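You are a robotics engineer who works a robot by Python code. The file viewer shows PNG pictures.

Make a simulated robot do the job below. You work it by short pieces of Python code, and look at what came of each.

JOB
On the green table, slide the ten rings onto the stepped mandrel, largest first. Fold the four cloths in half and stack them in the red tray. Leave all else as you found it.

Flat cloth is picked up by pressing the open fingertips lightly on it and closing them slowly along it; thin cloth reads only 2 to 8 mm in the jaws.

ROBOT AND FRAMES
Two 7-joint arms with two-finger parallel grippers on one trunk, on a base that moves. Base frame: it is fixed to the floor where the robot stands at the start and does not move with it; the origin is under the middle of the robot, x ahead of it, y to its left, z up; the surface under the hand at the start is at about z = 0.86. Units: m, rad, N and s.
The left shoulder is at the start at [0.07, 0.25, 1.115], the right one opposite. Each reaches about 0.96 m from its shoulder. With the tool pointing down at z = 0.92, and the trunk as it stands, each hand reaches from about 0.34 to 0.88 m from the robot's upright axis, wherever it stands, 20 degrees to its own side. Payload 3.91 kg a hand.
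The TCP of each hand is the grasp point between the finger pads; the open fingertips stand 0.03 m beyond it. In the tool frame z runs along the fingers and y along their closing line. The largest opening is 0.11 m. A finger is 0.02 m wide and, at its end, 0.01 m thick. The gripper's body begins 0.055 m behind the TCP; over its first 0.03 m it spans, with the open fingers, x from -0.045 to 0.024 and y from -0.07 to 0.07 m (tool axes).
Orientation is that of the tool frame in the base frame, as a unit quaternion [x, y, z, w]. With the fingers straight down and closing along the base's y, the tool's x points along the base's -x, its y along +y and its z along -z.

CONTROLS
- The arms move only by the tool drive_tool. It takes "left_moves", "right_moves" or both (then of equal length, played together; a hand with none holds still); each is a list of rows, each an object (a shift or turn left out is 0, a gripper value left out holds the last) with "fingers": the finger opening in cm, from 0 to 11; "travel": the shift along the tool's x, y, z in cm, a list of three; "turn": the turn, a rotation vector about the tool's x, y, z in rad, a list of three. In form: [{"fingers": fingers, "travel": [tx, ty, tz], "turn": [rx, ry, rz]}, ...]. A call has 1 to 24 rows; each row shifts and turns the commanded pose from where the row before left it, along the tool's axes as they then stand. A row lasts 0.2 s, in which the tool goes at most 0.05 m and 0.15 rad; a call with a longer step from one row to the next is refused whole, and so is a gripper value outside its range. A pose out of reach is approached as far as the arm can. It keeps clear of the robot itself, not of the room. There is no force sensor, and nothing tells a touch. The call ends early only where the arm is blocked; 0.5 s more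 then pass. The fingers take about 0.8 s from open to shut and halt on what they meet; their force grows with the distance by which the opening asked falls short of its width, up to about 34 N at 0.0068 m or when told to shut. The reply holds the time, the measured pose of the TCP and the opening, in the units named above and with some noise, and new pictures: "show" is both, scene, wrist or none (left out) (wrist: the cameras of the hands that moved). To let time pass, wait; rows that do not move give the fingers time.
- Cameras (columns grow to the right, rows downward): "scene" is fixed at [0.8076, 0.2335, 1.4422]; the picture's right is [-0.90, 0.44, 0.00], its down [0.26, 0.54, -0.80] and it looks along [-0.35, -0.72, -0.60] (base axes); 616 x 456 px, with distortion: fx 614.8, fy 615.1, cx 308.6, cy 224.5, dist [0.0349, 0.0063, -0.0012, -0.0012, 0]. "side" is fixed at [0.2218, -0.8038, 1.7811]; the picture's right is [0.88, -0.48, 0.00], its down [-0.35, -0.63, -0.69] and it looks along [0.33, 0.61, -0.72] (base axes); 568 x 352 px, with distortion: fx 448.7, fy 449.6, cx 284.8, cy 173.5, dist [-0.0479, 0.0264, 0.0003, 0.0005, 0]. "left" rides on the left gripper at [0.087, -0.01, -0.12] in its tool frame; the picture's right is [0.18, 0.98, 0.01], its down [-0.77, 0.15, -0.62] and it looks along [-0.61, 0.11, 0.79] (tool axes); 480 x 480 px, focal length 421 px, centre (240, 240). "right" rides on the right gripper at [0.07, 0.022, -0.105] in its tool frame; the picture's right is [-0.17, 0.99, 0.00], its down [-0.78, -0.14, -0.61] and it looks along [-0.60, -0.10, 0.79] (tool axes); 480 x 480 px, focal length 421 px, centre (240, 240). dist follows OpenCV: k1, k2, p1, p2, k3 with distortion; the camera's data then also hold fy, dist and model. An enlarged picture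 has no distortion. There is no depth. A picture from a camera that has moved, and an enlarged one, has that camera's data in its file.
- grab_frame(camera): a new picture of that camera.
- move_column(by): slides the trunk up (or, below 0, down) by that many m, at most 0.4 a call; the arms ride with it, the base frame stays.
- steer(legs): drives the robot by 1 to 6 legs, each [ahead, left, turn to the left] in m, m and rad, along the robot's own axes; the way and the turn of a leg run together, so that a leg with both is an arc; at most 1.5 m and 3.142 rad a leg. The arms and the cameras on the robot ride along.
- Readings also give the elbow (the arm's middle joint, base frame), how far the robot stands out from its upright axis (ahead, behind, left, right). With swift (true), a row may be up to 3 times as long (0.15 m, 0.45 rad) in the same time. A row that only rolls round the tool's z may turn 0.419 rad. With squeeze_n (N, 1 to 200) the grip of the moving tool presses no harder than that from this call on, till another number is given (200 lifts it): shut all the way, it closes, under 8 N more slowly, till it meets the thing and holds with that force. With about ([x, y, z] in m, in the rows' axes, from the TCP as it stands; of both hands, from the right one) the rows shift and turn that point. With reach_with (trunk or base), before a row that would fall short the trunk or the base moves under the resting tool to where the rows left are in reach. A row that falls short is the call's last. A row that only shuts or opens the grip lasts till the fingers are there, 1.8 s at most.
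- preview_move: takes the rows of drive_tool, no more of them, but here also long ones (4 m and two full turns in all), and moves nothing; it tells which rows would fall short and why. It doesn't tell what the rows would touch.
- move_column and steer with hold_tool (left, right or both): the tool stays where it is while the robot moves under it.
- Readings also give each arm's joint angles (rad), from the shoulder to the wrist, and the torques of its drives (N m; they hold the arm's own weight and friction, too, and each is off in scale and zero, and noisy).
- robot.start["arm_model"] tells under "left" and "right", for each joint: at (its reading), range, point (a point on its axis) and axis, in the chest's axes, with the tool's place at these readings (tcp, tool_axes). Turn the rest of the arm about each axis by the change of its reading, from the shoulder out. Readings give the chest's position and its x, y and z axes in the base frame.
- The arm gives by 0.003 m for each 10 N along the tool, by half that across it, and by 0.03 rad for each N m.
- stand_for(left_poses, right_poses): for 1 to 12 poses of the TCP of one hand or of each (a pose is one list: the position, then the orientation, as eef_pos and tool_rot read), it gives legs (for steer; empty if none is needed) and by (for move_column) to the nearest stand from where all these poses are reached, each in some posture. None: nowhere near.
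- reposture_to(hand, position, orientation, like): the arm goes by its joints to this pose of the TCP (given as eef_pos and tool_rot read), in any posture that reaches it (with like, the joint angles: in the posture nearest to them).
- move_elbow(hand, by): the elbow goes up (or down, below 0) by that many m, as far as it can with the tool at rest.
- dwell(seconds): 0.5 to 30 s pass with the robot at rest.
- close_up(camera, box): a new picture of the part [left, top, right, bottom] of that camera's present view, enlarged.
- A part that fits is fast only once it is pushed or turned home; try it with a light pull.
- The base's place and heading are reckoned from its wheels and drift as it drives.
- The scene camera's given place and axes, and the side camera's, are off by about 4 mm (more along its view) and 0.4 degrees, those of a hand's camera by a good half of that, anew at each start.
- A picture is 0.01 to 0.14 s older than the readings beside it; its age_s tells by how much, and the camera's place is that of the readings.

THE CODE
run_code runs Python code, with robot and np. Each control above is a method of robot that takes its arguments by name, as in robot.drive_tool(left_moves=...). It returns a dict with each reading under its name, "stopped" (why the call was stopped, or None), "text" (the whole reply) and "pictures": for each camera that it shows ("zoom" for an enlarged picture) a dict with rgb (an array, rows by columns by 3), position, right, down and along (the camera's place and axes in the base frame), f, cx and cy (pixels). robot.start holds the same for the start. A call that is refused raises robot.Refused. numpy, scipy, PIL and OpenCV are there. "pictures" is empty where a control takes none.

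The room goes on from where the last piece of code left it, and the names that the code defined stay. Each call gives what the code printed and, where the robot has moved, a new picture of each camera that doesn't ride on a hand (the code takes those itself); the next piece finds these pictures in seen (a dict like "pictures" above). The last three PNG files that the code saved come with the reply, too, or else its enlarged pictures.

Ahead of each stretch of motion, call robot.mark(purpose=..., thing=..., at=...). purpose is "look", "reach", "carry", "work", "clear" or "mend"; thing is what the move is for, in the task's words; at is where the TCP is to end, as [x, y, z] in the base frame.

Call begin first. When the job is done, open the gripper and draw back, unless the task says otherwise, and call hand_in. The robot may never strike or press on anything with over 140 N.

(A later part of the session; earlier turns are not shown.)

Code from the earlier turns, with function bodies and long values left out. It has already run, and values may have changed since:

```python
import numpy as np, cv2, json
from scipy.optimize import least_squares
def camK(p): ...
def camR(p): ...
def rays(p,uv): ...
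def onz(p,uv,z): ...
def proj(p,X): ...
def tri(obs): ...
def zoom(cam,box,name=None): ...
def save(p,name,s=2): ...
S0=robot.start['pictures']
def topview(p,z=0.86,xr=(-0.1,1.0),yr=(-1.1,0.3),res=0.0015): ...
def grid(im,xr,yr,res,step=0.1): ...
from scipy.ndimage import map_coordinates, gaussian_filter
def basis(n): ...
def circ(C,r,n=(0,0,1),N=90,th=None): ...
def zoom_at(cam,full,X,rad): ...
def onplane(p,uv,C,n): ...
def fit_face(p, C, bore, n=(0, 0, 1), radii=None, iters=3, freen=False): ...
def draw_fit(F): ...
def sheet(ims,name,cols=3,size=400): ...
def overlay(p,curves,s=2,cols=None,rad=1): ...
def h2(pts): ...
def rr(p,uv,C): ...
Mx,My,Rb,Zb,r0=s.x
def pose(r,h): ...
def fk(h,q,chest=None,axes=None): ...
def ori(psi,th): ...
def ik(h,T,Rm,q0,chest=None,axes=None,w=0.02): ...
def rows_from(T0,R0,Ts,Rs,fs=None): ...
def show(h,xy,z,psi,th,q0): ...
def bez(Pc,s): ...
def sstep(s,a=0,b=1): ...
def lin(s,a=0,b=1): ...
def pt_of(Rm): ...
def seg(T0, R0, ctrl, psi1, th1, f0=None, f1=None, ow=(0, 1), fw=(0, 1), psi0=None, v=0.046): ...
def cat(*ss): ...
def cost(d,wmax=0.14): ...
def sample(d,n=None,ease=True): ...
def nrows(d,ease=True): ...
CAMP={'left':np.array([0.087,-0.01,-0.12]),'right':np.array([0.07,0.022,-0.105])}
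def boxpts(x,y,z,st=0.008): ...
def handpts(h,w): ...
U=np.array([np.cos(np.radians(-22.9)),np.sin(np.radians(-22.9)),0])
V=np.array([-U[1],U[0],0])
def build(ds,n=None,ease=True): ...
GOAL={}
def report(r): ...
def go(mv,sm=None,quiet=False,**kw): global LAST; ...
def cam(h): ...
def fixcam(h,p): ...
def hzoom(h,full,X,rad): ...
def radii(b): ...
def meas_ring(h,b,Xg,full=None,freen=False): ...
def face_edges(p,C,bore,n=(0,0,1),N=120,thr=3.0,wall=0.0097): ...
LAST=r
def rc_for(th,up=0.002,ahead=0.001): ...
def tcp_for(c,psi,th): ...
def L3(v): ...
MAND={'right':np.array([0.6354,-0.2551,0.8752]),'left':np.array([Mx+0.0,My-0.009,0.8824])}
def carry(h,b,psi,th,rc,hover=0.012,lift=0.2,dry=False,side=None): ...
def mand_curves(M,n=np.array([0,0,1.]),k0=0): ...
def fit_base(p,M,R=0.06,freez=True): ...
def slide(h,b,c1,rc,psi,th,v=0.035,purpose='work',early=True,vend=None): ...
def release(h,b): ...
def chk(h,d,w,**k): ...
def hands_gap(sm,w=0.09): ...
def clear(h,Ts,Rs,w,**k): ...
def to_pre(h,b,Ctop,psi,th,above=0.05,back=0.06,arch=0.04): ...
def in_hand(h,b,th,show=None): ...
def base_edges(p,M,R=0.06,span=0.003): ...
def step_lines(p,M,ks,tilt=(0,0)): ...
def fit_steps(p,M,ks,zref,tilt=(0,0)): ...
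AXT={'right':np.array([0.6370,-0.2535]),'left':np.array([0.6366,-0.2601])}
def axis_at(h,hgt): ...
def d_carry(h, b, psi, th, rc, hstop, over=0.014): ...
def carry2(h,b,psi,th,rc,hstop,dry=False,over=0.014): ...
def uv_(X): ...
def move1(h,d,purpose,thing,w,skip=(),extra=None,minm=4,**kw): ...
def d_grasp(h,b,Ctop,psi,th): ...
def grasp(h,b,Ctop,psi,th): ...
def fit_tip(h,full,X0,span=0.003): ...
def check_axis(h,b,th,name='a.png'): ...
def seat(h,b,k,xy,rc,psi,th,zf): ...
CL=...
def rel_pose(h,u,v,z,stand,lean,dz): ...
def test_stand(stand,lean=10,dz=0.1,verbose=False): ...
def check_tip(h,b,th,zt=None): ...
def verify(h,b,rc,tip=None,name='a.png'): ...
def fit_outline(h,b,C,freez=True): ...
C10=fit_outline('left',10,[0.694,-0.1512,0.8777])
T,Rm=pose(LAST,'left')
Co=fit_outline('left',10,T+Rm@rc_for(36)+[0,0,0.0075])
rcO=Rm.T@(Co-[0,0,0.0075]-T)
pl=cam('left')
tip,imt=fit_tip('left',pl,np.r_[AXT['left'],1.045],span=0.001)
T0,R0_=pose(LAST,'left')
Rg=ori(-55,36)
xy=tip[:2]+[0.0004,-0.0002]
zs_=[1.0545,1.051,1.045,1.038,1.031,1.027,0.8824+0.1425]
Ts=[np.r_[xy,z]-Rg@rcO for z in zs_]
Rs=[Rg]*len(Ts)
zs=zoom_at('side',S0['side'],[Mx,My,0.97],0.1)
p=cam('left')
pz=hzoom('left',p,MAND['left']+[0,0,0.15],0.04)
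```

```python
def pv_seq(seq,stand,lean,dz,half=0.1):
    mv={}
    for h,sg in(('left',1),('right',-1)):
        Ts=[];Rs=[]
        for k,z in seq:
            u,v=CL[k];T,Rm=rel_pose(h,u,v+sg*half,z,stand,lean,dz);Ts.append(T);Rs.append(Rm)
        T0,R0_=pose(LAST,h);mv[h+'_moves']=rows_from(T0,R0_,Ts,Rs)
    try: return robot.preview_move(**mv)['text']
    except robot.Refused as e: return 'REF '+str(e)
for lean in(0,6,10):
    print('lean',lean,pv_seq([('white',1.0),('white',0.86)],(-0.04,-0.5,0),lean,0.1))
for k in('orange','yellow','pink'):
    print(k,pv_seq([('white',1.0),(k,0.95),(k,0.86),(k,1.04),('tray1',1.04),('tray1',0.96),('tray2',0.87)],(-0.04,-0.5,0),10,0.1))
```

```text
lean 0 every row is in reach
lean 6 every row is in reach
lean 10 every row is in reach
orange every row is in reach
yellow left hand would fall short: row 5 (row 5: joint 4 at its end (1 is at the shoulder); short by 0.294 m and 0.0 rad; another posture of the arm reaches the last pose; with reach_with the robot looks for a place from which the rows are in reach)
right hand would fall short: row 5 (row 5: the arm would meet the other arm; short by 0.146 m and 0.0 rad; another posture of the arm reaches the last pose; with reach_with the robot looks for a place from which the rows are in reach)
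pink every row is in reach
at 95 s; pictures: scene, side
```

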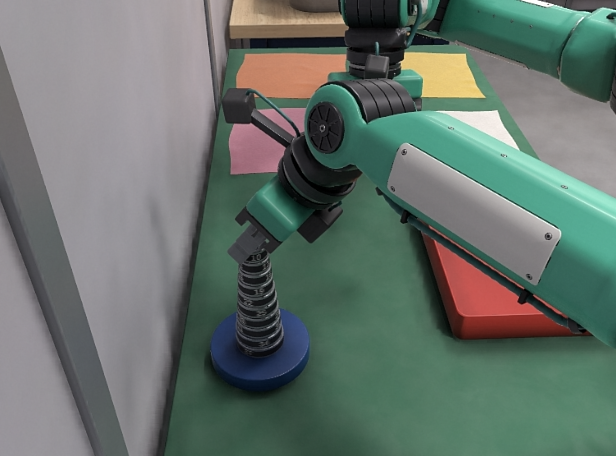

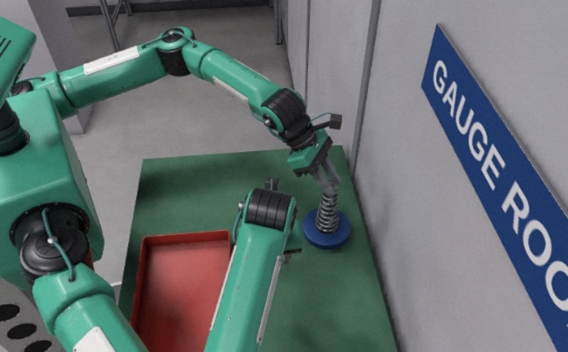

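```python
release('left',10)
T0,_=pose(LAST,'left')
robot.mark(purpose='clear',thing='ring 10',at=L3(T0+[0,0,0.1]))
r=robot.move_column(by=0.10);LAST=r;GOAL.clear();report(r)
zs=zoom_at('side',S0['side'],[Mx,My,0.96],0.105);zs2=zoom_at('scene',S0['scene'],[Mx,My,0.95],0.1)
sheet([zs['rgb'],zs2['rgb']],'a.png',cols=2,size=700)
print(r['robot x, y, heading'],r['stands out'])
```

```text
left [ 0.6324 -0.2532  1.1489] [-55.3  35.7] w 0.0484  q [ 1.76 -0.09 -1.59  1.25 -1.63  1.02  0.44] tq [27.7  3.1 11.5 -0.9 -0.5 -0.4  0. ]
right [ 0.4308 -0.3597  1.1286] [69.9 11.9] w 0.0506  q [ 1.34  1.39 -1.    2.2  -1.33  1.67 -0.38] tq [12.7  3.   7.4 -0.7  0.1 -0.1  0.1]
t 98.0 stopped None chest [0.0045, -0.0026, 1.2161]
[-0.0006, -0.0003, -0.0] [0.68, 0.29, 0.31, 0.72]
at 98 s; pictures: scene, side, a.png
```

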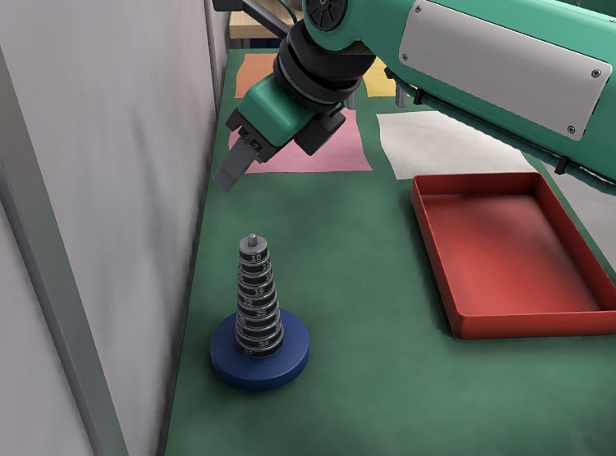

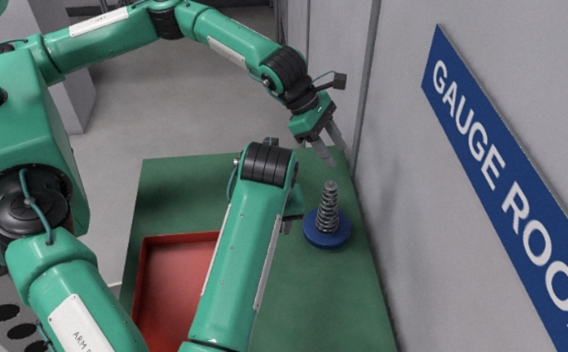

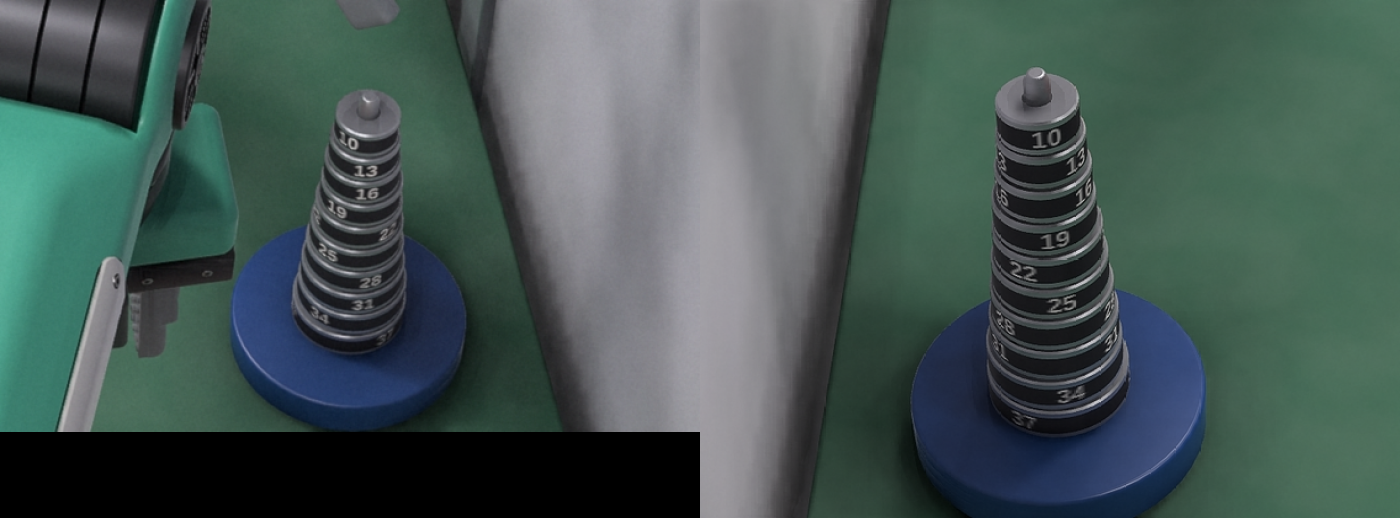

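```python
th=np.radians(-22.9);d=(-0.04*U-0.5*V)[:2]-np.array(LAST['robot x, y, heading'][:2])
Vm=np.array([[np.sin(th),-(1-np.cos(th))],[1-np.cos(th),np.sin(th)]])/th
al=np.linalg.solve(Vm,d);print(d,al)
robot.mark(purpose='reach',thing='white cloth',at=L3(0.3275*U-0.39*V+[0,0,0.89]))
r=robot.steer(legs=[[float(al[0]),float(al[1]),float(th)]]);LAST=r;report(r);print(r['text'])
print(uv_(np.r_[r['robot x, y, heading'][:2],0]))
```

```text
[-0.23080939 -0.44472774] [-0.13885416 -0.48491669]
left [ 0.2651 -0.9159  1.1501] [-77.9  35.8] w 0.0484  q [ 1.76 -0.08 -1.59  1.25 -1.63  1.02  0.44] tq [27.5  2.  11.  -0.9 -0.6 -0.5  0.1]
right [ 0.0378 -0.9363  1.13  ] [47.4 11.7] w 0.0506  q [ 1.34  1.39 -1.    2.2  -1.32  1.68 -0.38] tq [11.8  3.2  7.  -1.   0.1 -0.2  0.1]
t 101.2 stopped None chest [-0.218, -0.4432, 1.216]
clock: 101.2
left_eef_pos: [0.2651, -0.9159, 1.1501]
left_tool_rot: [0.74, -0.598, 0.238, 0.194]
left_grip_width: 0.0484
left_joint angles: [1.763, -0.082, -1.587, 1.253, -1.634, 1.021, 0.44]
left_joint torques: [27.53, 1.96, 10.95, -0.92, -0.65, -0.47, 0.09]
left_elbow: [0.278, -0.436, 1.292]
right_eef_pos: [0.0378, -0.9363, 1.13]
right_tool_rot: [0.911, 0.4, 0.094, -0.04]
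right_grip_width: 0.0506
right_joint angles: [1.339, 1.386, -1.002, 2.204, -1.325, 1.676, -0.375]
right_joint torques: [11.85, 3.23, 7.03, -0.96, 0.1, -0.16, 0.09]
right_elbow: [-0.3209, -1.093, 1.2059]
trunk travel left (down, up): [-0.651, 0.289]
robot x, y, heading: [-0.2219, -0.4404, -0.39]
stands out: [0.68, 0.29, 0.31, 0.72]
chest position: [-0.218, -0.4432, 1.216]
chest axes: [[0.9225, -0.386, -0.0039], [0.386, 0.9225, 0.0009], [0.0033, -0.0023, 1.0]]
[[-0.033 -0.492]]
at 101 s; pictures: scene, side
```

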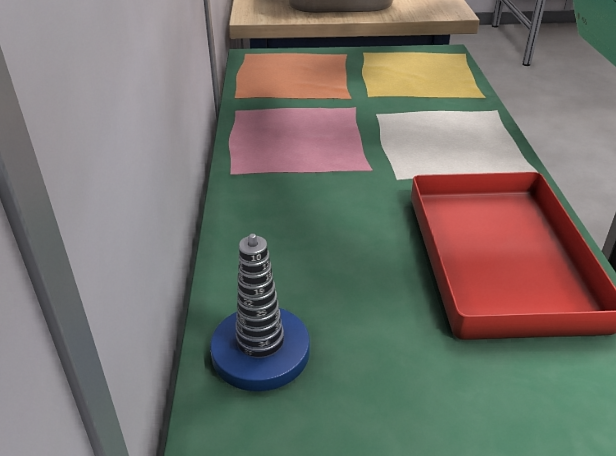

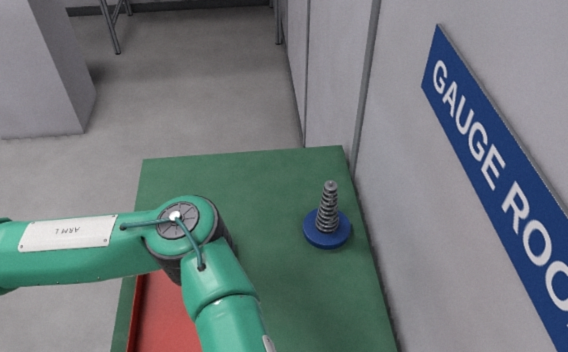

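```python
def topuv(p,z=0.860,ur=(0.15,0.80),vr=(-1.0,0.05),res=0.001):
    us=np.arange(ur[1],ur[0],-res);vs=np.arange(vr[1],vr[0],-res);Vv,Uu=np.meshgrid(vs,us)
    pts=Uu.ravel()[:,None]*U+Vv.ravel()[:,None]*V+[0,0,z]
    c=(pts-np.array(p['position']))@camR(p).T;xn=c[:,0]/c[:,2];yn=c[:,1]/c[:,2];d=p.get('dist',None)
    if d is not None:
        r2=xn**2+yn**2;k=1+d[0]*r2+d[1]*r2**2
        xn,yn=xn*k+2*d[2]*xn*yn+d[3]*(r2+2*xn**2),yn*k+d[2]*(r2+2*yn**2)+2*d[3]*xn*yn
    u=p['f']*xn+p['cx'];v=p.get('fy',p['f'])*yn+p['cy'];u[c[:,2]<=0.01]=-10
    return cv2.remap(p['rgb'],u.reshape(Uu.shape).astype(np.float32),v.reshape(Uu.shape).astype(np.float32),cv2.INTER_CUBIC)
def uvw(u,v,z): return u*U+v*V+np.array([0,0,z])
def zoom_pts(camn,full,X,m=6):
    uv=proj(full,X);H,W=full['rgb'].shape[:2]
    return zoom(camn,[int(max(0,uv[:,0].min()-m)),int(max(0,uv[:,1].min()-m)),int(min(W,uv[:,0].max()+m)),int(min(H,uv[:,1].max()+m))])
OUT={};ims=[]
for k in('white','pink','yellow','orange'):
    u,v=CL[k];pz=zoom_pts('scene',S0['scene'],np.array([uvw(u+a,v+b,0.86) for a in(-.14,.14) for b in(-.14,.14)]))
    ur=(u-0.15,u+0.15);vr=(v-0.15,v+0.15);im=topuv(pz,0.860,ur,vr,0.0005)
    ref=np.median(im[250:350,250:350].reshape(-1,3),0);f=im.astype(float)
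    m=((f[:,:,0]>f[:,:,1]*0.85)&(f[:,:,0]>110)&(f[:,:,1]>0.5*f[:,:,0])).astype(np.uint8)
    n,lab=cv2.connectedComponents(m);m=(lab==lab[300,300]).astype(np.uint8)
    cnt=max(cv2.findContours(m,cv2.RETR_EXTERNAL,cv2.CHAIN_APPROX_NONE)[0],key=len)[:,0]
    P2=np.c_[ur[1]-cnt[:,1]*0.0005,vr[1]-cnt[:,0]*0.0005];OUT[k]=P2
    cs=[P2[np.argmax(P2@np.array(s))] for s in[(1,1),(1,-1),(-1,-1),(-1,1)]]
    print(k,np.round(cs,4).tolist(),'centre',np.mean(cs,0).round(4),'sides',[round(float(np.linalg.norm(cs[i]-cs[i-1])),3) for i in range(4)])
    cv2.drawContours(im,[cnt[:,None]],-1,(255,0,0),1);ims.append(im)
sheet([ims[1],ims[3],ims[0],ims[2]],'a.png',cols=2,size=500)
pl=cam('left');pr=cam('right');sheet([pl['rgb'],pr['rgb']],'b.png',cols=2,size=700)
```

```text
white [[0.4525, -0.3603], [0.4545, -0.6083], [0.202, -0.6118], [0.197, -0.3378]] centre [ 0.3265 -0.4796] sides [0.256, 0.248, 0.253, 0.274]
pink [[0.7417, -0.3943], [0.7437, -0.6388], [0.4922, -0.6423], [0.4902, -0.3928]] centre [ 0.617 -0.517] sides [0.252, 0.245, 0.252, 0.25]
yellow [[0.4599, -0.6896], [0.4399, -0.9396], [0.1894, -0.9166], [0.2084, -0.6711]] centre [ 0.3244 -0.8042] sides [0.252, 0.251, 0.252, 0.246]
orange [[0.7474, -0.6988], [0.7314, -0.9453], [0.4814, -0.9293], [0.4969, -0.6828]] centre [ 0.6143 -0.814 ] sides [0.251, 0.247, 0.251, 0.247]
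at 101 s; pictures: a.png, b.png
```

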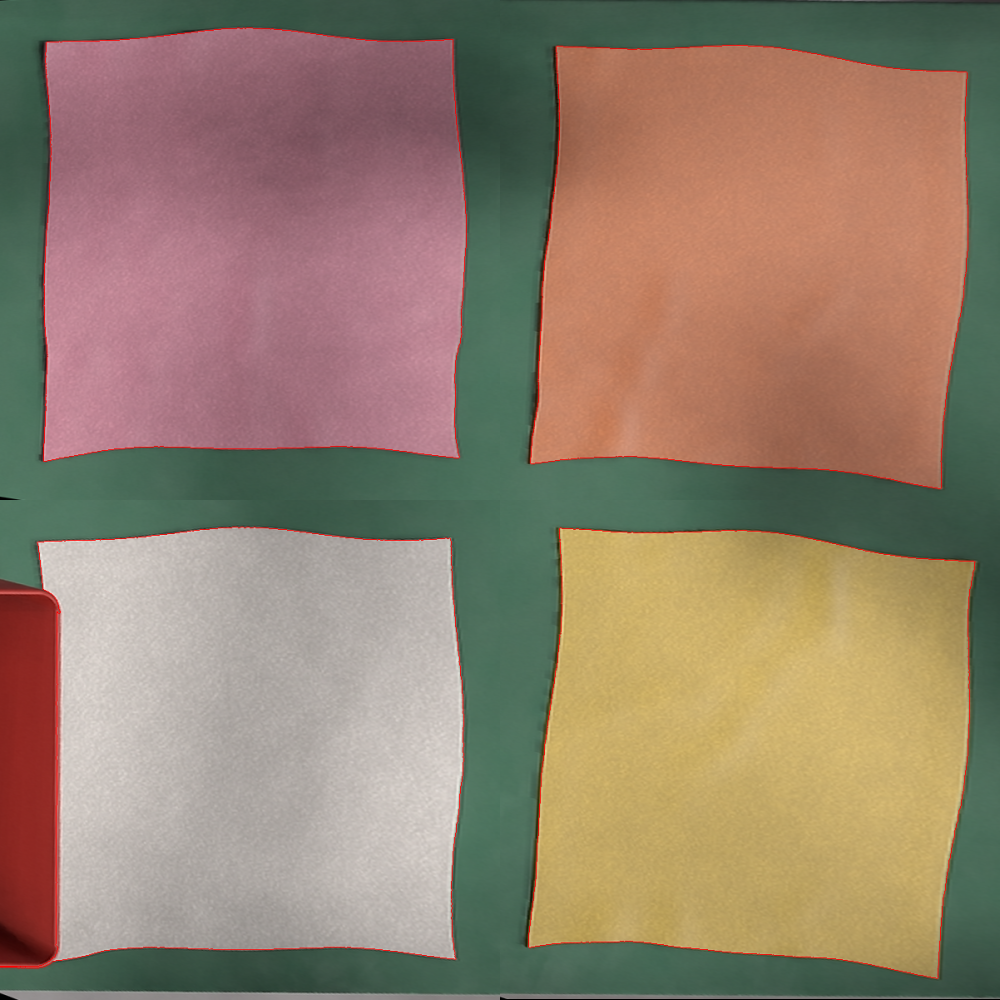

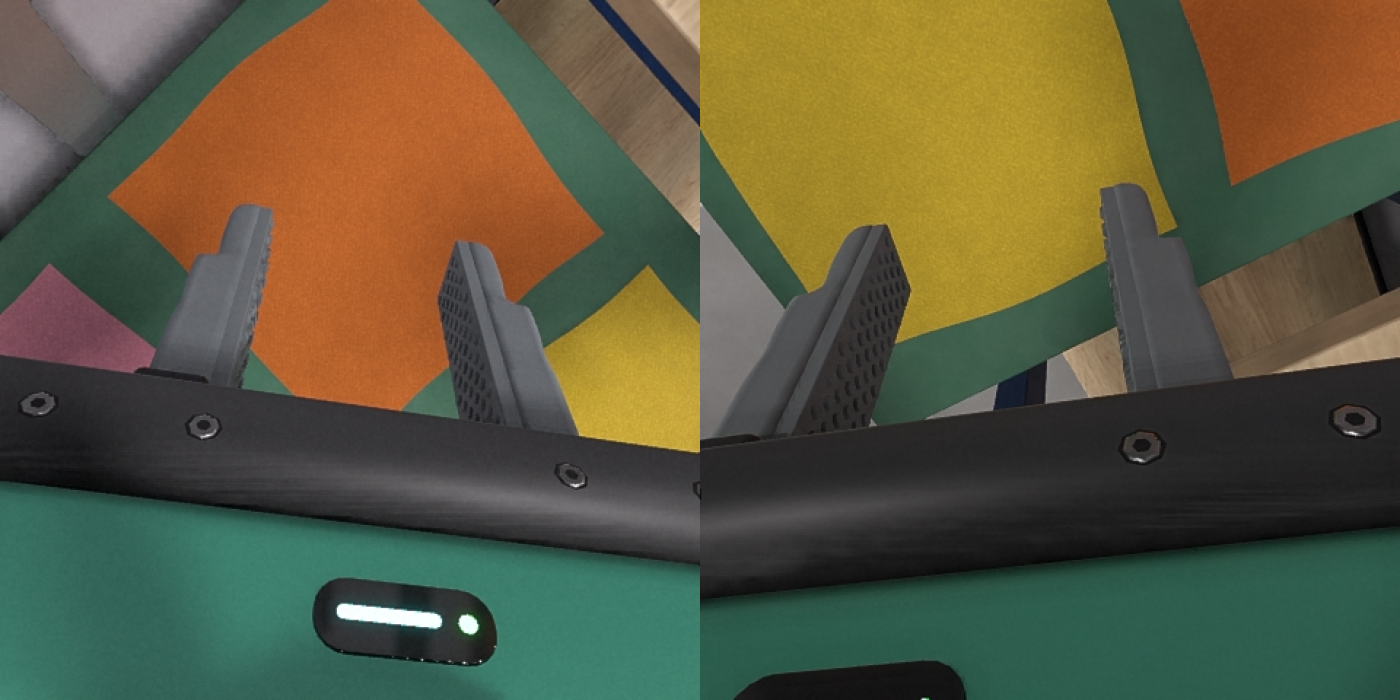

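```python
from scipy.spatial import cKDTree
CORN={'white':np.array([[0.4525,-0.3603],[0.4545,-0.6083],[0.202,-0.6118],[0.2005,-0.3620]]),
'pink':np.array([[0.7417,-0.3943],[0.7437,-0.6388],[0.4922,-0.6423],[0.4902,-0.3928]]),
'yellow':np.array([[0.4599,-0.6896],[0.4399,-0.9396],[0.1894,-0.9166],[0.2084,-0.6711]]),
'orange':np.array([[0.7474,-0.6988],[0.7314,-0.9453],[0.4814,-0.9293],[0.4969,-0.6828]])}
ZTAB={'left':0.8622,'right':0.8550}
k_=480/700
for h,p,lst in(('left',pl,[('orange',0,(108,196)),('orange',2,(603,233)),('pink',1,(50,264)),('yellow',1,(650,265))]),('right',pr,[('orange',2,(532,185)),('yellow',1,(477,229))])):
    for k,i,uv in lst:
        X=uv_(onz(p,(np.array(uv)+0.5)*k_-0.5,ZTAB[h]+0.001))[0];print(h,k,i,X,((X-CORN[k][i])*1000).round(1))
def cloth_edges(p):
    f=gaussian_filter(p['rgb'].astype(float),(0.6,0.6,0));s=f.sum(2)+1
    green=(f[:,:,1]>1.25*f[:,:,0])&(f[:,:,1]<150)&(f[:,:,1]>f[:,:,2])
    mx=f.max(2);mn=f.min(2);cloth=(f[:,:,0]>=0.95*f[:,:,1])&(f[:,:,0]>70)&(((mx-mn)>0.25*mx)|(mn>125))
    k=np.ones((3,3),np.uint8);e=cv2.dilate(green.astype(np.uint8),k)&cv2.dilate(cloth.astype(np.uint8),k)
    v,u=np.nonzero(e);return np.c_[u,v].astype(float)
def fit_cloths(h,p,keys,x0=(0,0),freez=False,show=True):
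    e=cloth_edges(p);ref=np.vstack([OUT[k] for k in keys]);tree=cKDTree(ref);c0=ref.mean(0)
    def pts(x,e):
        X=onz(p,e,ZTAB[h]+0.001+(x[3] if freez else 0));q=np.c_[X@U,X@V]-x[:2]-c0
        return q@np.array([[np.cos(x[2]),-np.sin(x[2])],[np.sin(x[2]),np.cos(x[2])]])+c0
    x=np.r_[x0,0,0.]
    for thr in(0.015,0.006,0.004):
        e2=e[tree.query(pts(x,e))[0]<thr]
        s=least_squares(lambda x:np.r_[tree.query(pts(x,e2))[0]*1000,x[2]*300],x,loss='soft_l1',x_scale=[.001,.001,.005,.001],diff_step=None);x=s.x
    print(h,keys,'offset mm',(x[:2]*1000).round(1),'turn deg %.2f'%np.degrees(x[2]),'dz mm %.1f'%(x[3]*1000),'n',len(e2),'med %.2f'%np.median(s.fun))
    Rr=np.array([[np.cos(x[2]),-np.sin(x[2])],[np.sin(x[2]),np.cos(x[2])]])
    fwd=lambda q:(np.array(q)-c0)@Rr.T+c0+x[:2]
    q=fwd(ref[::25]);im=overlay(p,[q[:,:1]*U+q[:,1:]*V+[0,0,ZTAB[h]+0.001+x[3]]],s=1.4,cols=[1])
    return fwd,x,im
fL,xL,im1=fit_cloths('left',pl,['orange','pink','yellow'],freez=True);fL,xL,im1=fit_cloths('left',pl,['orange','pink','yellow'])
fR,xR,im2=fit_cloths('right',pr,['orange','yellow'])
sheet([im1,im2],'a.png',cols=2,size=672)
```

```text
left orange 0 [ 0.7582 -0.7068] [10.8 -8. ]
left orange 2 [ 0.4908 -0.9346] [ 9.4 -5.3]
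left pink 1 [ 0.7544 -0.647 ] [10.7 -8.2]
left yellow 1 [ 0.4481 -0.9435] [ 8.2 -3.9]
right orange 2 [ 0.4869 -0.9301] [ 5.5 -0.8]
right yellow 1 [ 0.4455 -0.939 ] [5.6 0.6]
left ['orange', 'pink', 'yellow'] offset mm [11.3 -5.6] turn deg -0.51 dz mm 3.8 n 1752 med 0.85
left ['orange', 'pink', 'yellow'] offset mm [11.9 -6.9] turn deg -0.50 dz mm 0.0 n 1750 med 1.15
right ['orange', 'yellow'] offset mm [ 5.1 -1.3] turn deg -0.52 dz mm 0.0 n 1311 med 0.81
at 101 s; pictures: a.png
```

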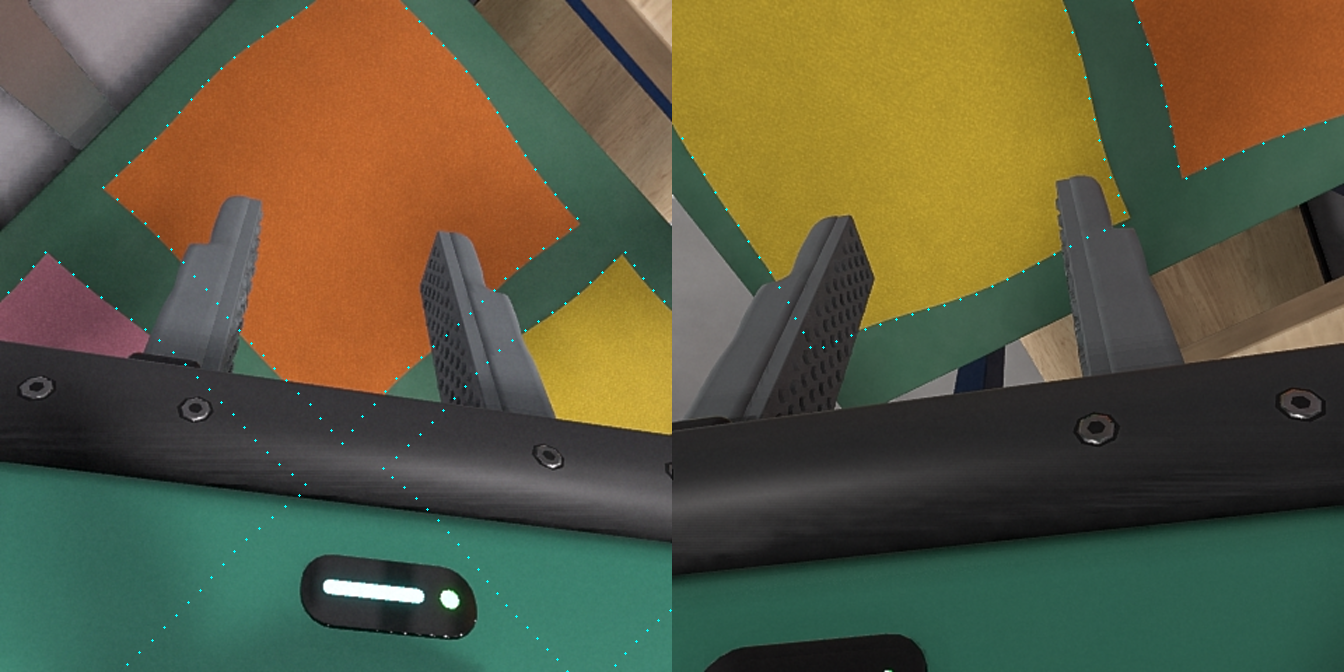

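```python
LEAN=5;HALF=0.101;SG={'left':1,'right':-1}
def pinch_pose(h,k,fwd,tipz,lean=LEAN):
    c=fwd(CORN[k]);ml=(c[0]+c[3])/2;mr=(c[1]+c[2])/2;cen=(ml+mr)/2+[0.001,0];dv=(ml-mr)/np.linalg.norm(ml-mr)
    q=cen+SG[h]*HALF*dv;w=-SG[h]*(dv[0]*U+dv[1]*V);psi=np.degrees(np.arctan2(w[1],w[0]));Rm=ori(psi,lean)
    return uvw(q[0],q[1],tipz)-0.03*Rm[:,2],psi
FW={'left':lambda q:np.array(q)+[0.010,-0.006],'right':lambda q:np.array(q)+[0.005,-0.001]}
ds={}
for h in('left','right'):
    T0,R0_=pose(LAST,h);G,psi=pinch_pose(h,'yellow',FW[h],ZTAB[h]+0.06);print(h,uv_(T0),uv_(G),G[2],psi)
    ds[h]=seg(T0,R0_,[G+(T0-G)*0.3+[0,0,0.04],G],psi,LEAN,LAST[h+'_grip_width']*100,5.0,ow=(0.1,1))
mv,sm=build(ds);print(len(mv['left_moves']))
def cam_gap(sm):
    out=[]
    for i in range(len(sm['left'][0])):
        c=[sm[h][0][i]+sm[h][1][i]@(CAMP[h]+np.array([0.6,0,-0.8])*0.008) for h in('left','right')];out.append(np.linalg.norm(c[0]-c[1]))
    return np.round(out,3)
print(cam_gap(sm),hands_gap(sm,0.05));print(robot.preview_move(**mv)['text'])
```

```text
left [[ 0.6006 -0.7406]] [[ 0.3435 -0.7069]] 0.9520858409427523 -117.40037972777007
right [[ 0.3992 -0.8478]] [[ 0.3223 -0.9085]] 0.9448858409427524 62.59962027222995
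9
[0.185 0.171 0.155 0.138 0.119 0.099 0.081 0.067 0.062] 0.019
every row is in reach
at 101 s; pictures: scene, side
```

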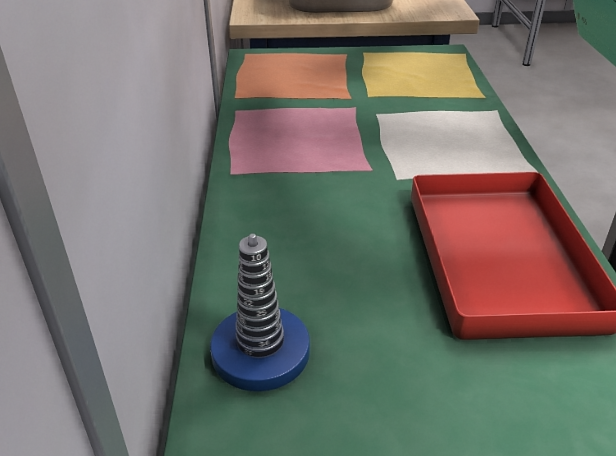

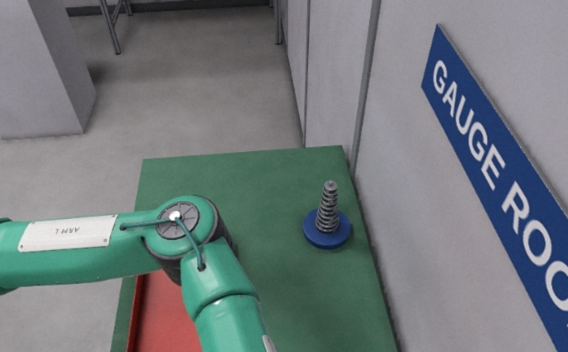

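```python
LEAN=6
def to_cloth(k,ctrl=None,tip=0.06,dry=False,opening=5.0):
    ds={}
    for h in('left','right'):
        T0,R0_=pose(LAST,h);G,psi=pinch_pose(h,k,FW[h],ZTAB[h]+tip,LEAN)
        ds[h]=seg(T0,R0_,[G+(T0-G)*0.3+[0,0,0.04],G],psi,LEAN,LAST[h+'_grip_width']*100,opening,ow=(0.1,1))
    mv,sm=build(ds);print(cam_gap(sm).min(),hands_gap(sm,0.05))
    pv=robot.preview_move(**mv)['text'];assert 'every row is in reach' in pv,pv
    robot.mark(purpose='reach',thing=k+' cloth',at=L3(sm['left'][0][-1]))
    return go(mv,sm)
r=to_cloth('yellow')
pl=cam('left');pr=cam('right')
fL,xL,im1=fit_cloths('left',pl,['yellow','white'],x0=(0.01,-0.006),freez=True);fL,xL,im1=fit_cloths('left',pl,['yellow','white'],x0=(0.01,-0.006))
fR,xR,im2=fit_cloths('right',pr,['yellow'],x0=(0.005,0),freez=True);fR,xR,im2=fit_cloths('right',pr,['yellow'],x0=(0.005,0))
sheet([im1,im2],'a.png',cols=2,size=672)
zy=zoom('scene',[320,0,520,130]);save(zy,'b.png',1.5)
```

```text
0.068 0.025
left [ 0.0406 -0.7856  0.9519] [-117.6    5.9] w 0.0495 err mm [-1.  -1.2 -0.1] rot [ 0.02 -0.23 -0.21] q [ 1.64 -0.2  -1.82  1.68 -1.56  1.2   0.22] tq [21.1  1.9 11.1  0.4 -0.4 -0.2  0.2]
right [-0.0583 -0.9638  0.9441] [62.6  6.4] w 0.0506 err mm [-1.4 -1.  -0.7] rot [ 0.37 -0.22  0.04] q [ 0.98  1.66 -1.28  2.32 -1.66  1.24 -0.83] tq [ 6.7  9.5  6.5  1.9 -0.  -0.1  0. ]
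t 103.5 stopped None chest [-0.2201, -0.4445, 1.2166]
left ['yellow', 'white'] offset mm [10.6 -3.4] turn deg -0.90 dz mm -1.6 n 960 med 0.32
left ['yellow', 'white'] offset mm [11.5 -4.2] turn deg -0.83 dz mm 0.0 n 960 med 0.34
right ['yellow'] offset mm [6.6 0.2] turn deg -0.48 dz mm 1.3 n 576 med 0.31
right ['yellow'] offset mm [ 7.7 -0.4] turn deg -0.46 dz mm 0.0 n 576 med 0.29
at 104 s; pictures: scene, side, a.png, b.png
```

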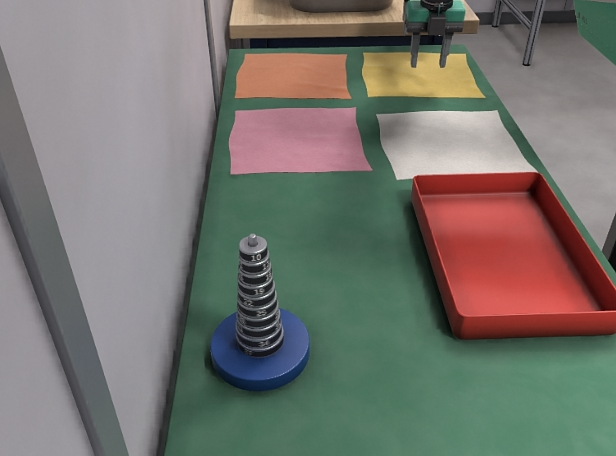

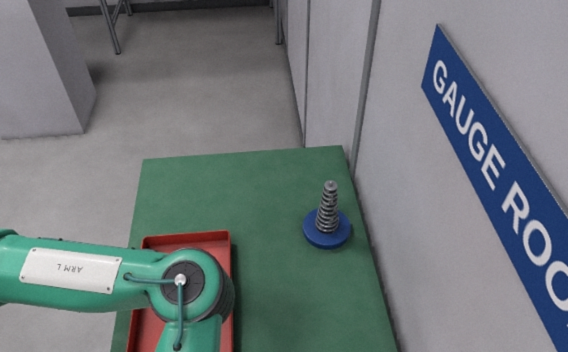

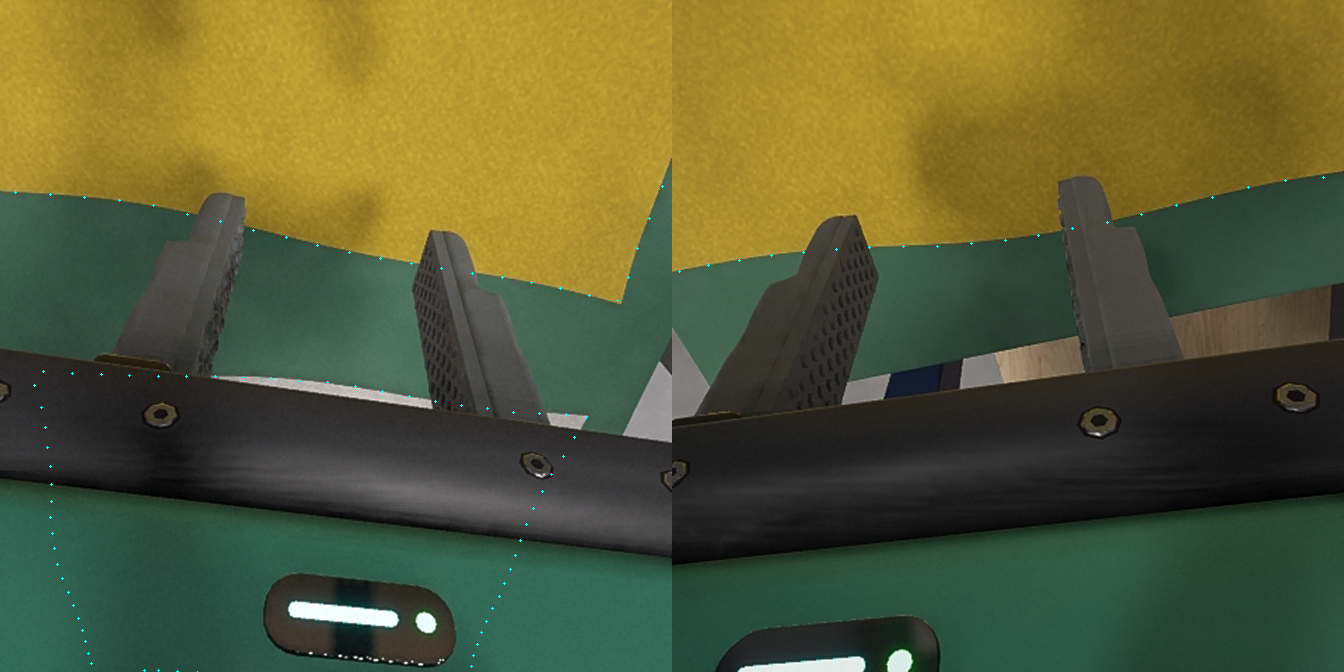

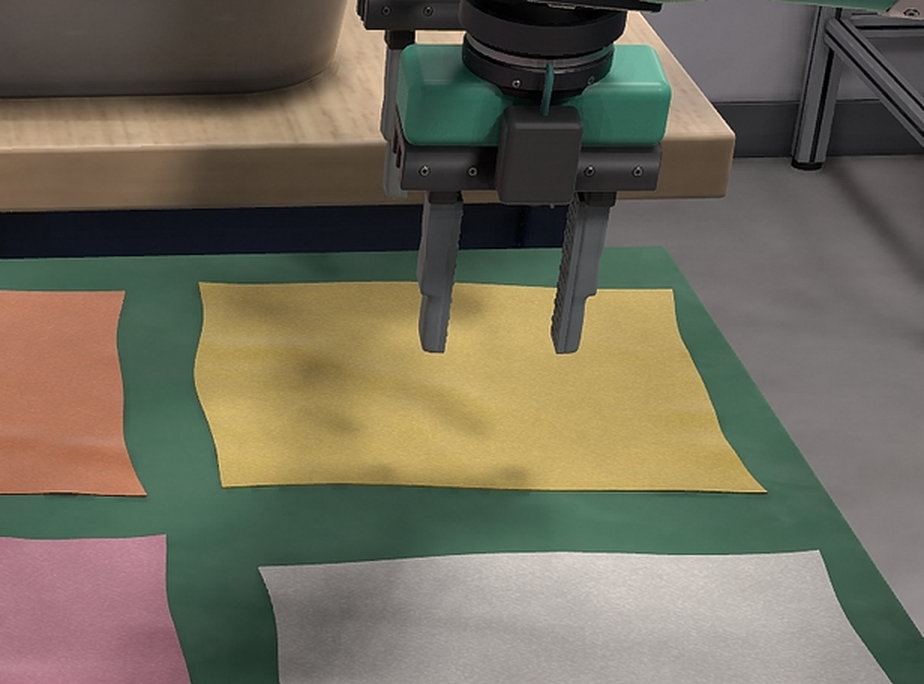

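```python
FW={'left':lambda q:np.array(q)+[0.0105,-0.004],'right':lambda q:np.array(q)+[0.0065,-0.0003]}
def press(k,dz,fw=None):
    ds={}
    for h in('left','right'):
        T0,R0_=pose(LAST,h);G,psi=pinch_pose(h,k,(fw or FW)[h],ZTAB[h]+dz[h],LEAN)
        d=seg(T0,R0_,[G+[0,0,0.025],G],psi,LEAN,ow=(0,0.5),v=0.025);d['v']=np.interp(d['T'][:,2]-G[2],[0.006,0.03],[0.008,0.025]);ds[h]=d
    mv,sm=build(ds);print(len(mv['left_moves']))
    robot.mark(purpose='reach',thing=k+' cloth',at=L3(sm['left'][0][-1]))
    r=go(mv,sm)
    for h in('left','right'):
        T,Rm=pose(r,h);print(h,'tip z',round((T+0.03*Rm[:,2])[2],4))
    return r
def look(name='a.png',size=600):
    global pl,pr
    pl=cam('left');pr=cam('right');sheet([pl['rgb'],pr['rgb']],name,cols=2,size=size)
r=press('yellow',{'left':-0.001,'right':-0.0005});look()
zy=zoom('scene',[350,30,500,120]);save(zy,'b.png',1.5)
```

```text
5
left [ 0.0428 -0.7827  0.8936] [-117.1    6. ] w 0.0495 err mm [-0.1  0.1  2.6] rot [-0.13 -0.16  0.3 ] q [ 1.56 -0.21 -1.91  1.65 -1.64  1.13  0.23] tq [19.   0.6  7.8  0.8 -0.3  0.1  0. ]
right [-0.0551 -0.9628  0.8884] [62.7  5.9] w 0.0504 err mm [ 0.1 -0.1  4.1] rot [-0.03  0.21  0.14] q [ 0.89  1.59 -1.35  2.26 -1.79  1.14 -0.79] tq [ 4.4  8.6  2.9  2.2  0.1 -0.1  0. ]
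t 104.8 stopped None chest [-0.2207, -0.4433, 1.2173]
left tip z 0.8638
right tip z 0.8586
at 105 s; pictures: scene, side, a.png, b.png
```

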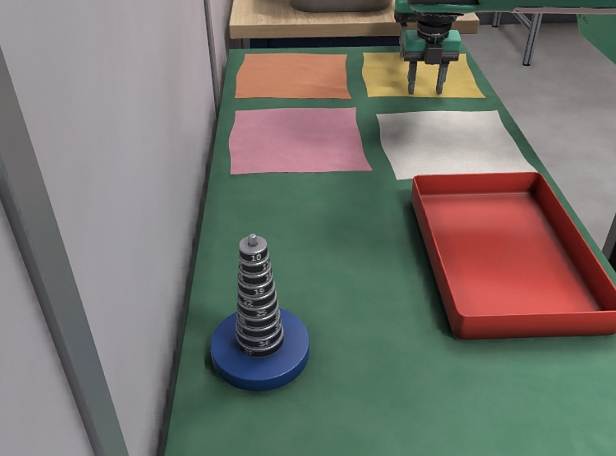

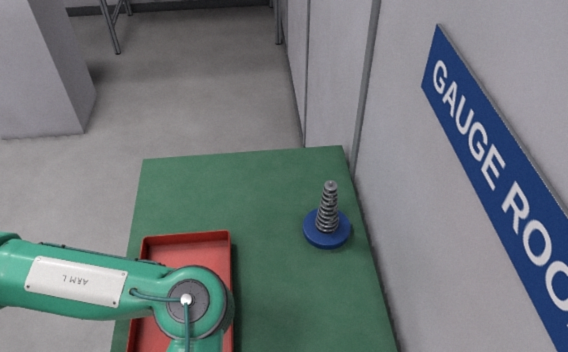

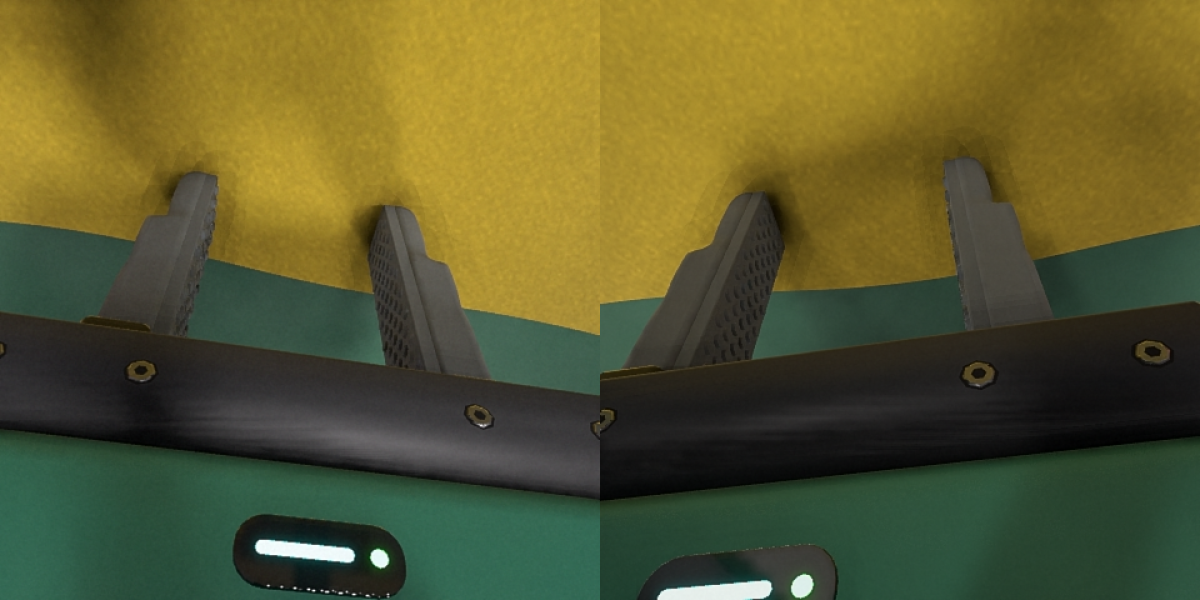

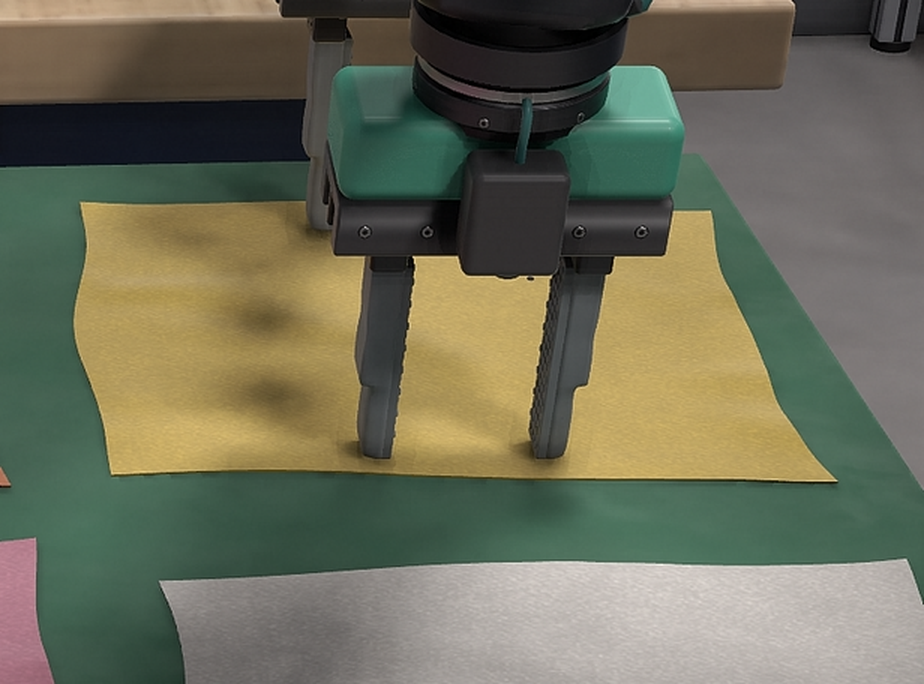

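```python
T0,_=pose(LAST,'left');robot.mark(purpose='work',thing='yellow cloth',at=L3(T0))
r=go({'left_moves':[{'fingers':4.5}],'right_moves':[{'fingers':4.5}]})
if r['left_joint torques'][2]<9.3 and r['right_joint torques'][2]<5:
    rows=[{'fingers':f} for f in(4.0,3.5,3.0,2.5,2.0,1.5,1.0,0.5,0.0)]
    r=go({'left_moves':rows,'right_moves':rows})
look()
zy=zoom('scene',[350,30,500,120]);save(zy,'b.png',1.5)
```

```text
left [ 0.0427 -0.7826  0.8936] [-116.9    5.9] w 0.044  q [ 1.56 -0.21 -1.91  1.65 -1.64  1.13  0.23] tq [18.7  0.7  8.2  0.6 -0.3  0.1  0. ]
right [-0.0559 -0.9621  0.8885] [62.8  5.8] w 0.0431  q [ 0.89  1.59 -1.35  2.26 -1.79  1.15 -0.79] tq [ 6.6  9.1  4.1  0.6 -0.6 -0.7 -0. ]
t 105.4 stopped None chest [-0.221, -0.4429, 1.2169]
left [ 0.0435 -0.7831  0.8937] [-117.    6.] w 0.002  q [ 1.56 -0.21 -1.91  1.64 -1.64  1.14  0.22] tq [19.2  0.2  7.8  1.  -0.3 -0.   0. ]
right [-0.0527 -0.9631  0.8887] [62.7  5.9] w 0.0055  q [ 0.89  1.59 -1.34  2.26 -1.8   1.14 -0.79] tq [3.  9.9 1.5 2.1 0.4 0.9 0.1]
t 113.8 stopped None chest [-0.2201, -0.4435, 1.2164]
at 114 s; pictures: scene, side, a.png, b.png
```

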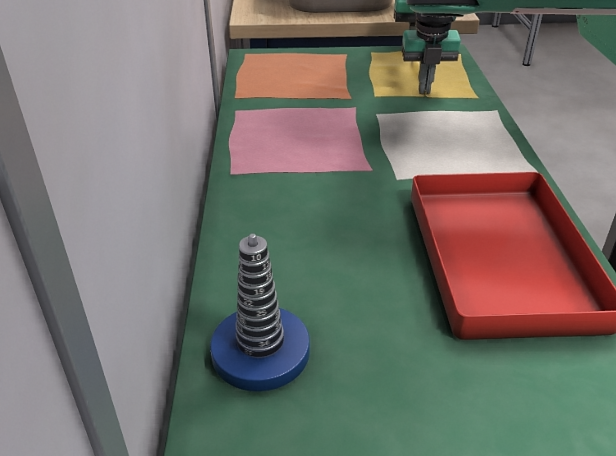

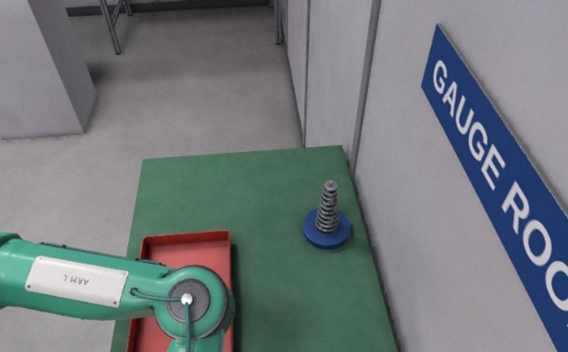

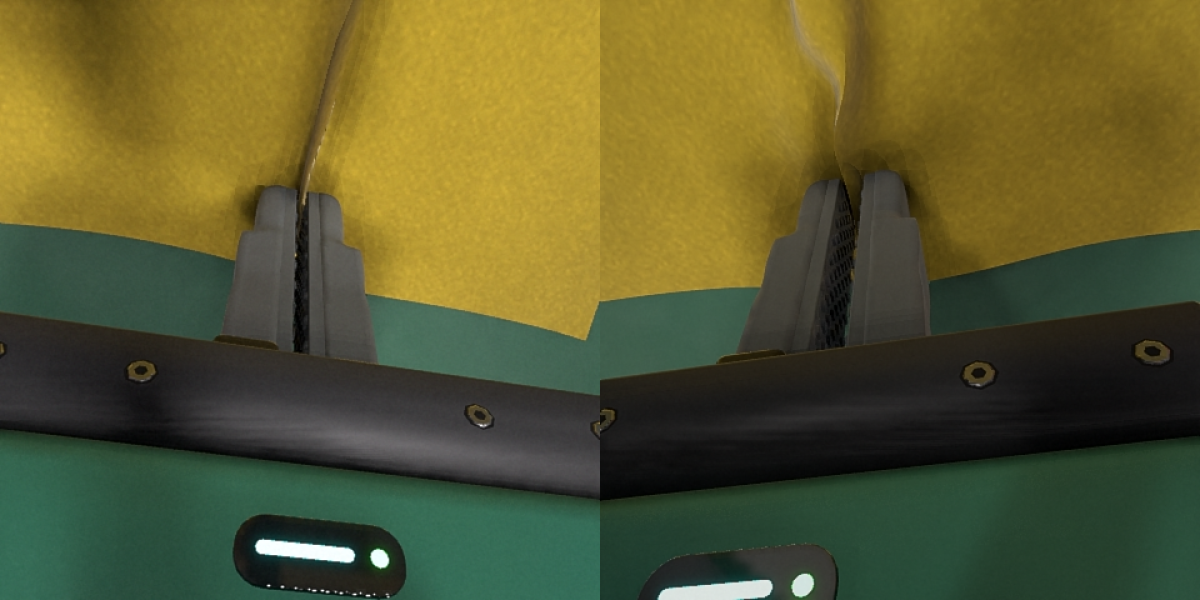

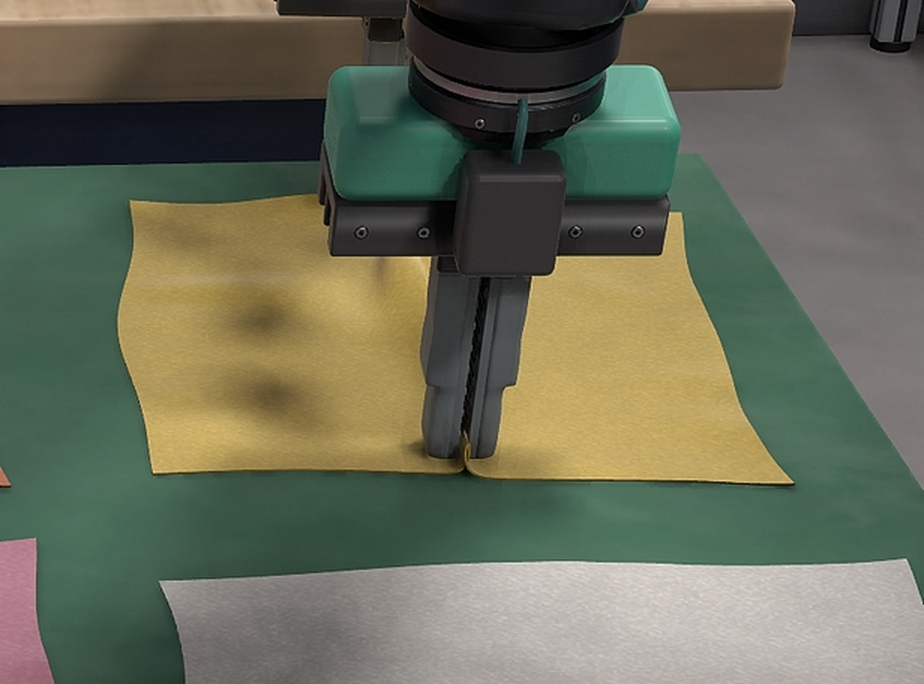

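```python
CMD={}
for h,dz in(('left',-0.001),('right',-0.0005)):
    G,psi=pinch_pose(h,'yellow',FW[h],ZTAB[h]+dz,LEAN);CMD[h]=(G,ori(psi,LEAN))
ZTIP={'left':0.8638,'right':0.8586}
def send(path,purpose,thing,fingers=None,check=True,**kw):
    # path[h]=(Ts,Rs); rows are taken from the tracked commanded pose
    mv={}
    for h,(Ts,Rs) in path.items():
        mv[h+'_moves']=rows_from(*CMD[h],Ts,Rs,None if fingers is None else fingers[h] if isinstance(fingers,dict) else fingers)
    n=len(Ts)
    if check and n<=24:
        pv=robot.preview_move(**mv)['text'];assert 'every row is in reach' in pv,pv
    h0=list(path)[0];robot.mark(purpose=purpose,thing=thing,at=L3(path[h0][0][-1]))
    r=go(mv,path,**kw)
    for h in path: CMD[h]=(np.array(path[h][0][-1]),np.array(path[h][1][-1])) if not r['stopped'] else pose(r,h)
    return r
s=sstep(np.arange(1,11)/10)
path={h:([CMD[h][0]+[0,0,k*(ZTIP[h]+0.175+0.03-CMD[h][0][2])] for k in s],[CMD[h][1]]*10) for h in('left','right')}
r=send(path,'work','yellow cloth')
look();zy=zoom('scene',[340,0,520,130]);save(zy,'b.png',1.5)
```

```text
left [ 0.0435 -0.783   1.0683] [-117.1    6. ] w 0.002 err mm [ 0.6 -0.2 -0.5] rot [0.01 0.05 0.29] q [ 1.78 -0.15 -1.63  1.7  -1.4   1.35  0.19] tq [21.7  3.6 11.  -0.9 -0.5 -0.1  0. ]
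right [-0.0544 -0.9625  1.0635] [62.7  5.8] w 0.0018 err mm [ 0.8  0.2 -0.1] rot [-0.13  0.15  0.14] q [ 1.18  1.68 -1.07  2.34 -1.4   1.55 -0.81] tq [ 6.5  7.1  6.5 -0.2 -0.1  0.   0. ]
t 116.6 stopped None chest [-0.2199, -0.4445, 1.2161]
at 117 s; pictures: scene, side, a.png, b.png
```

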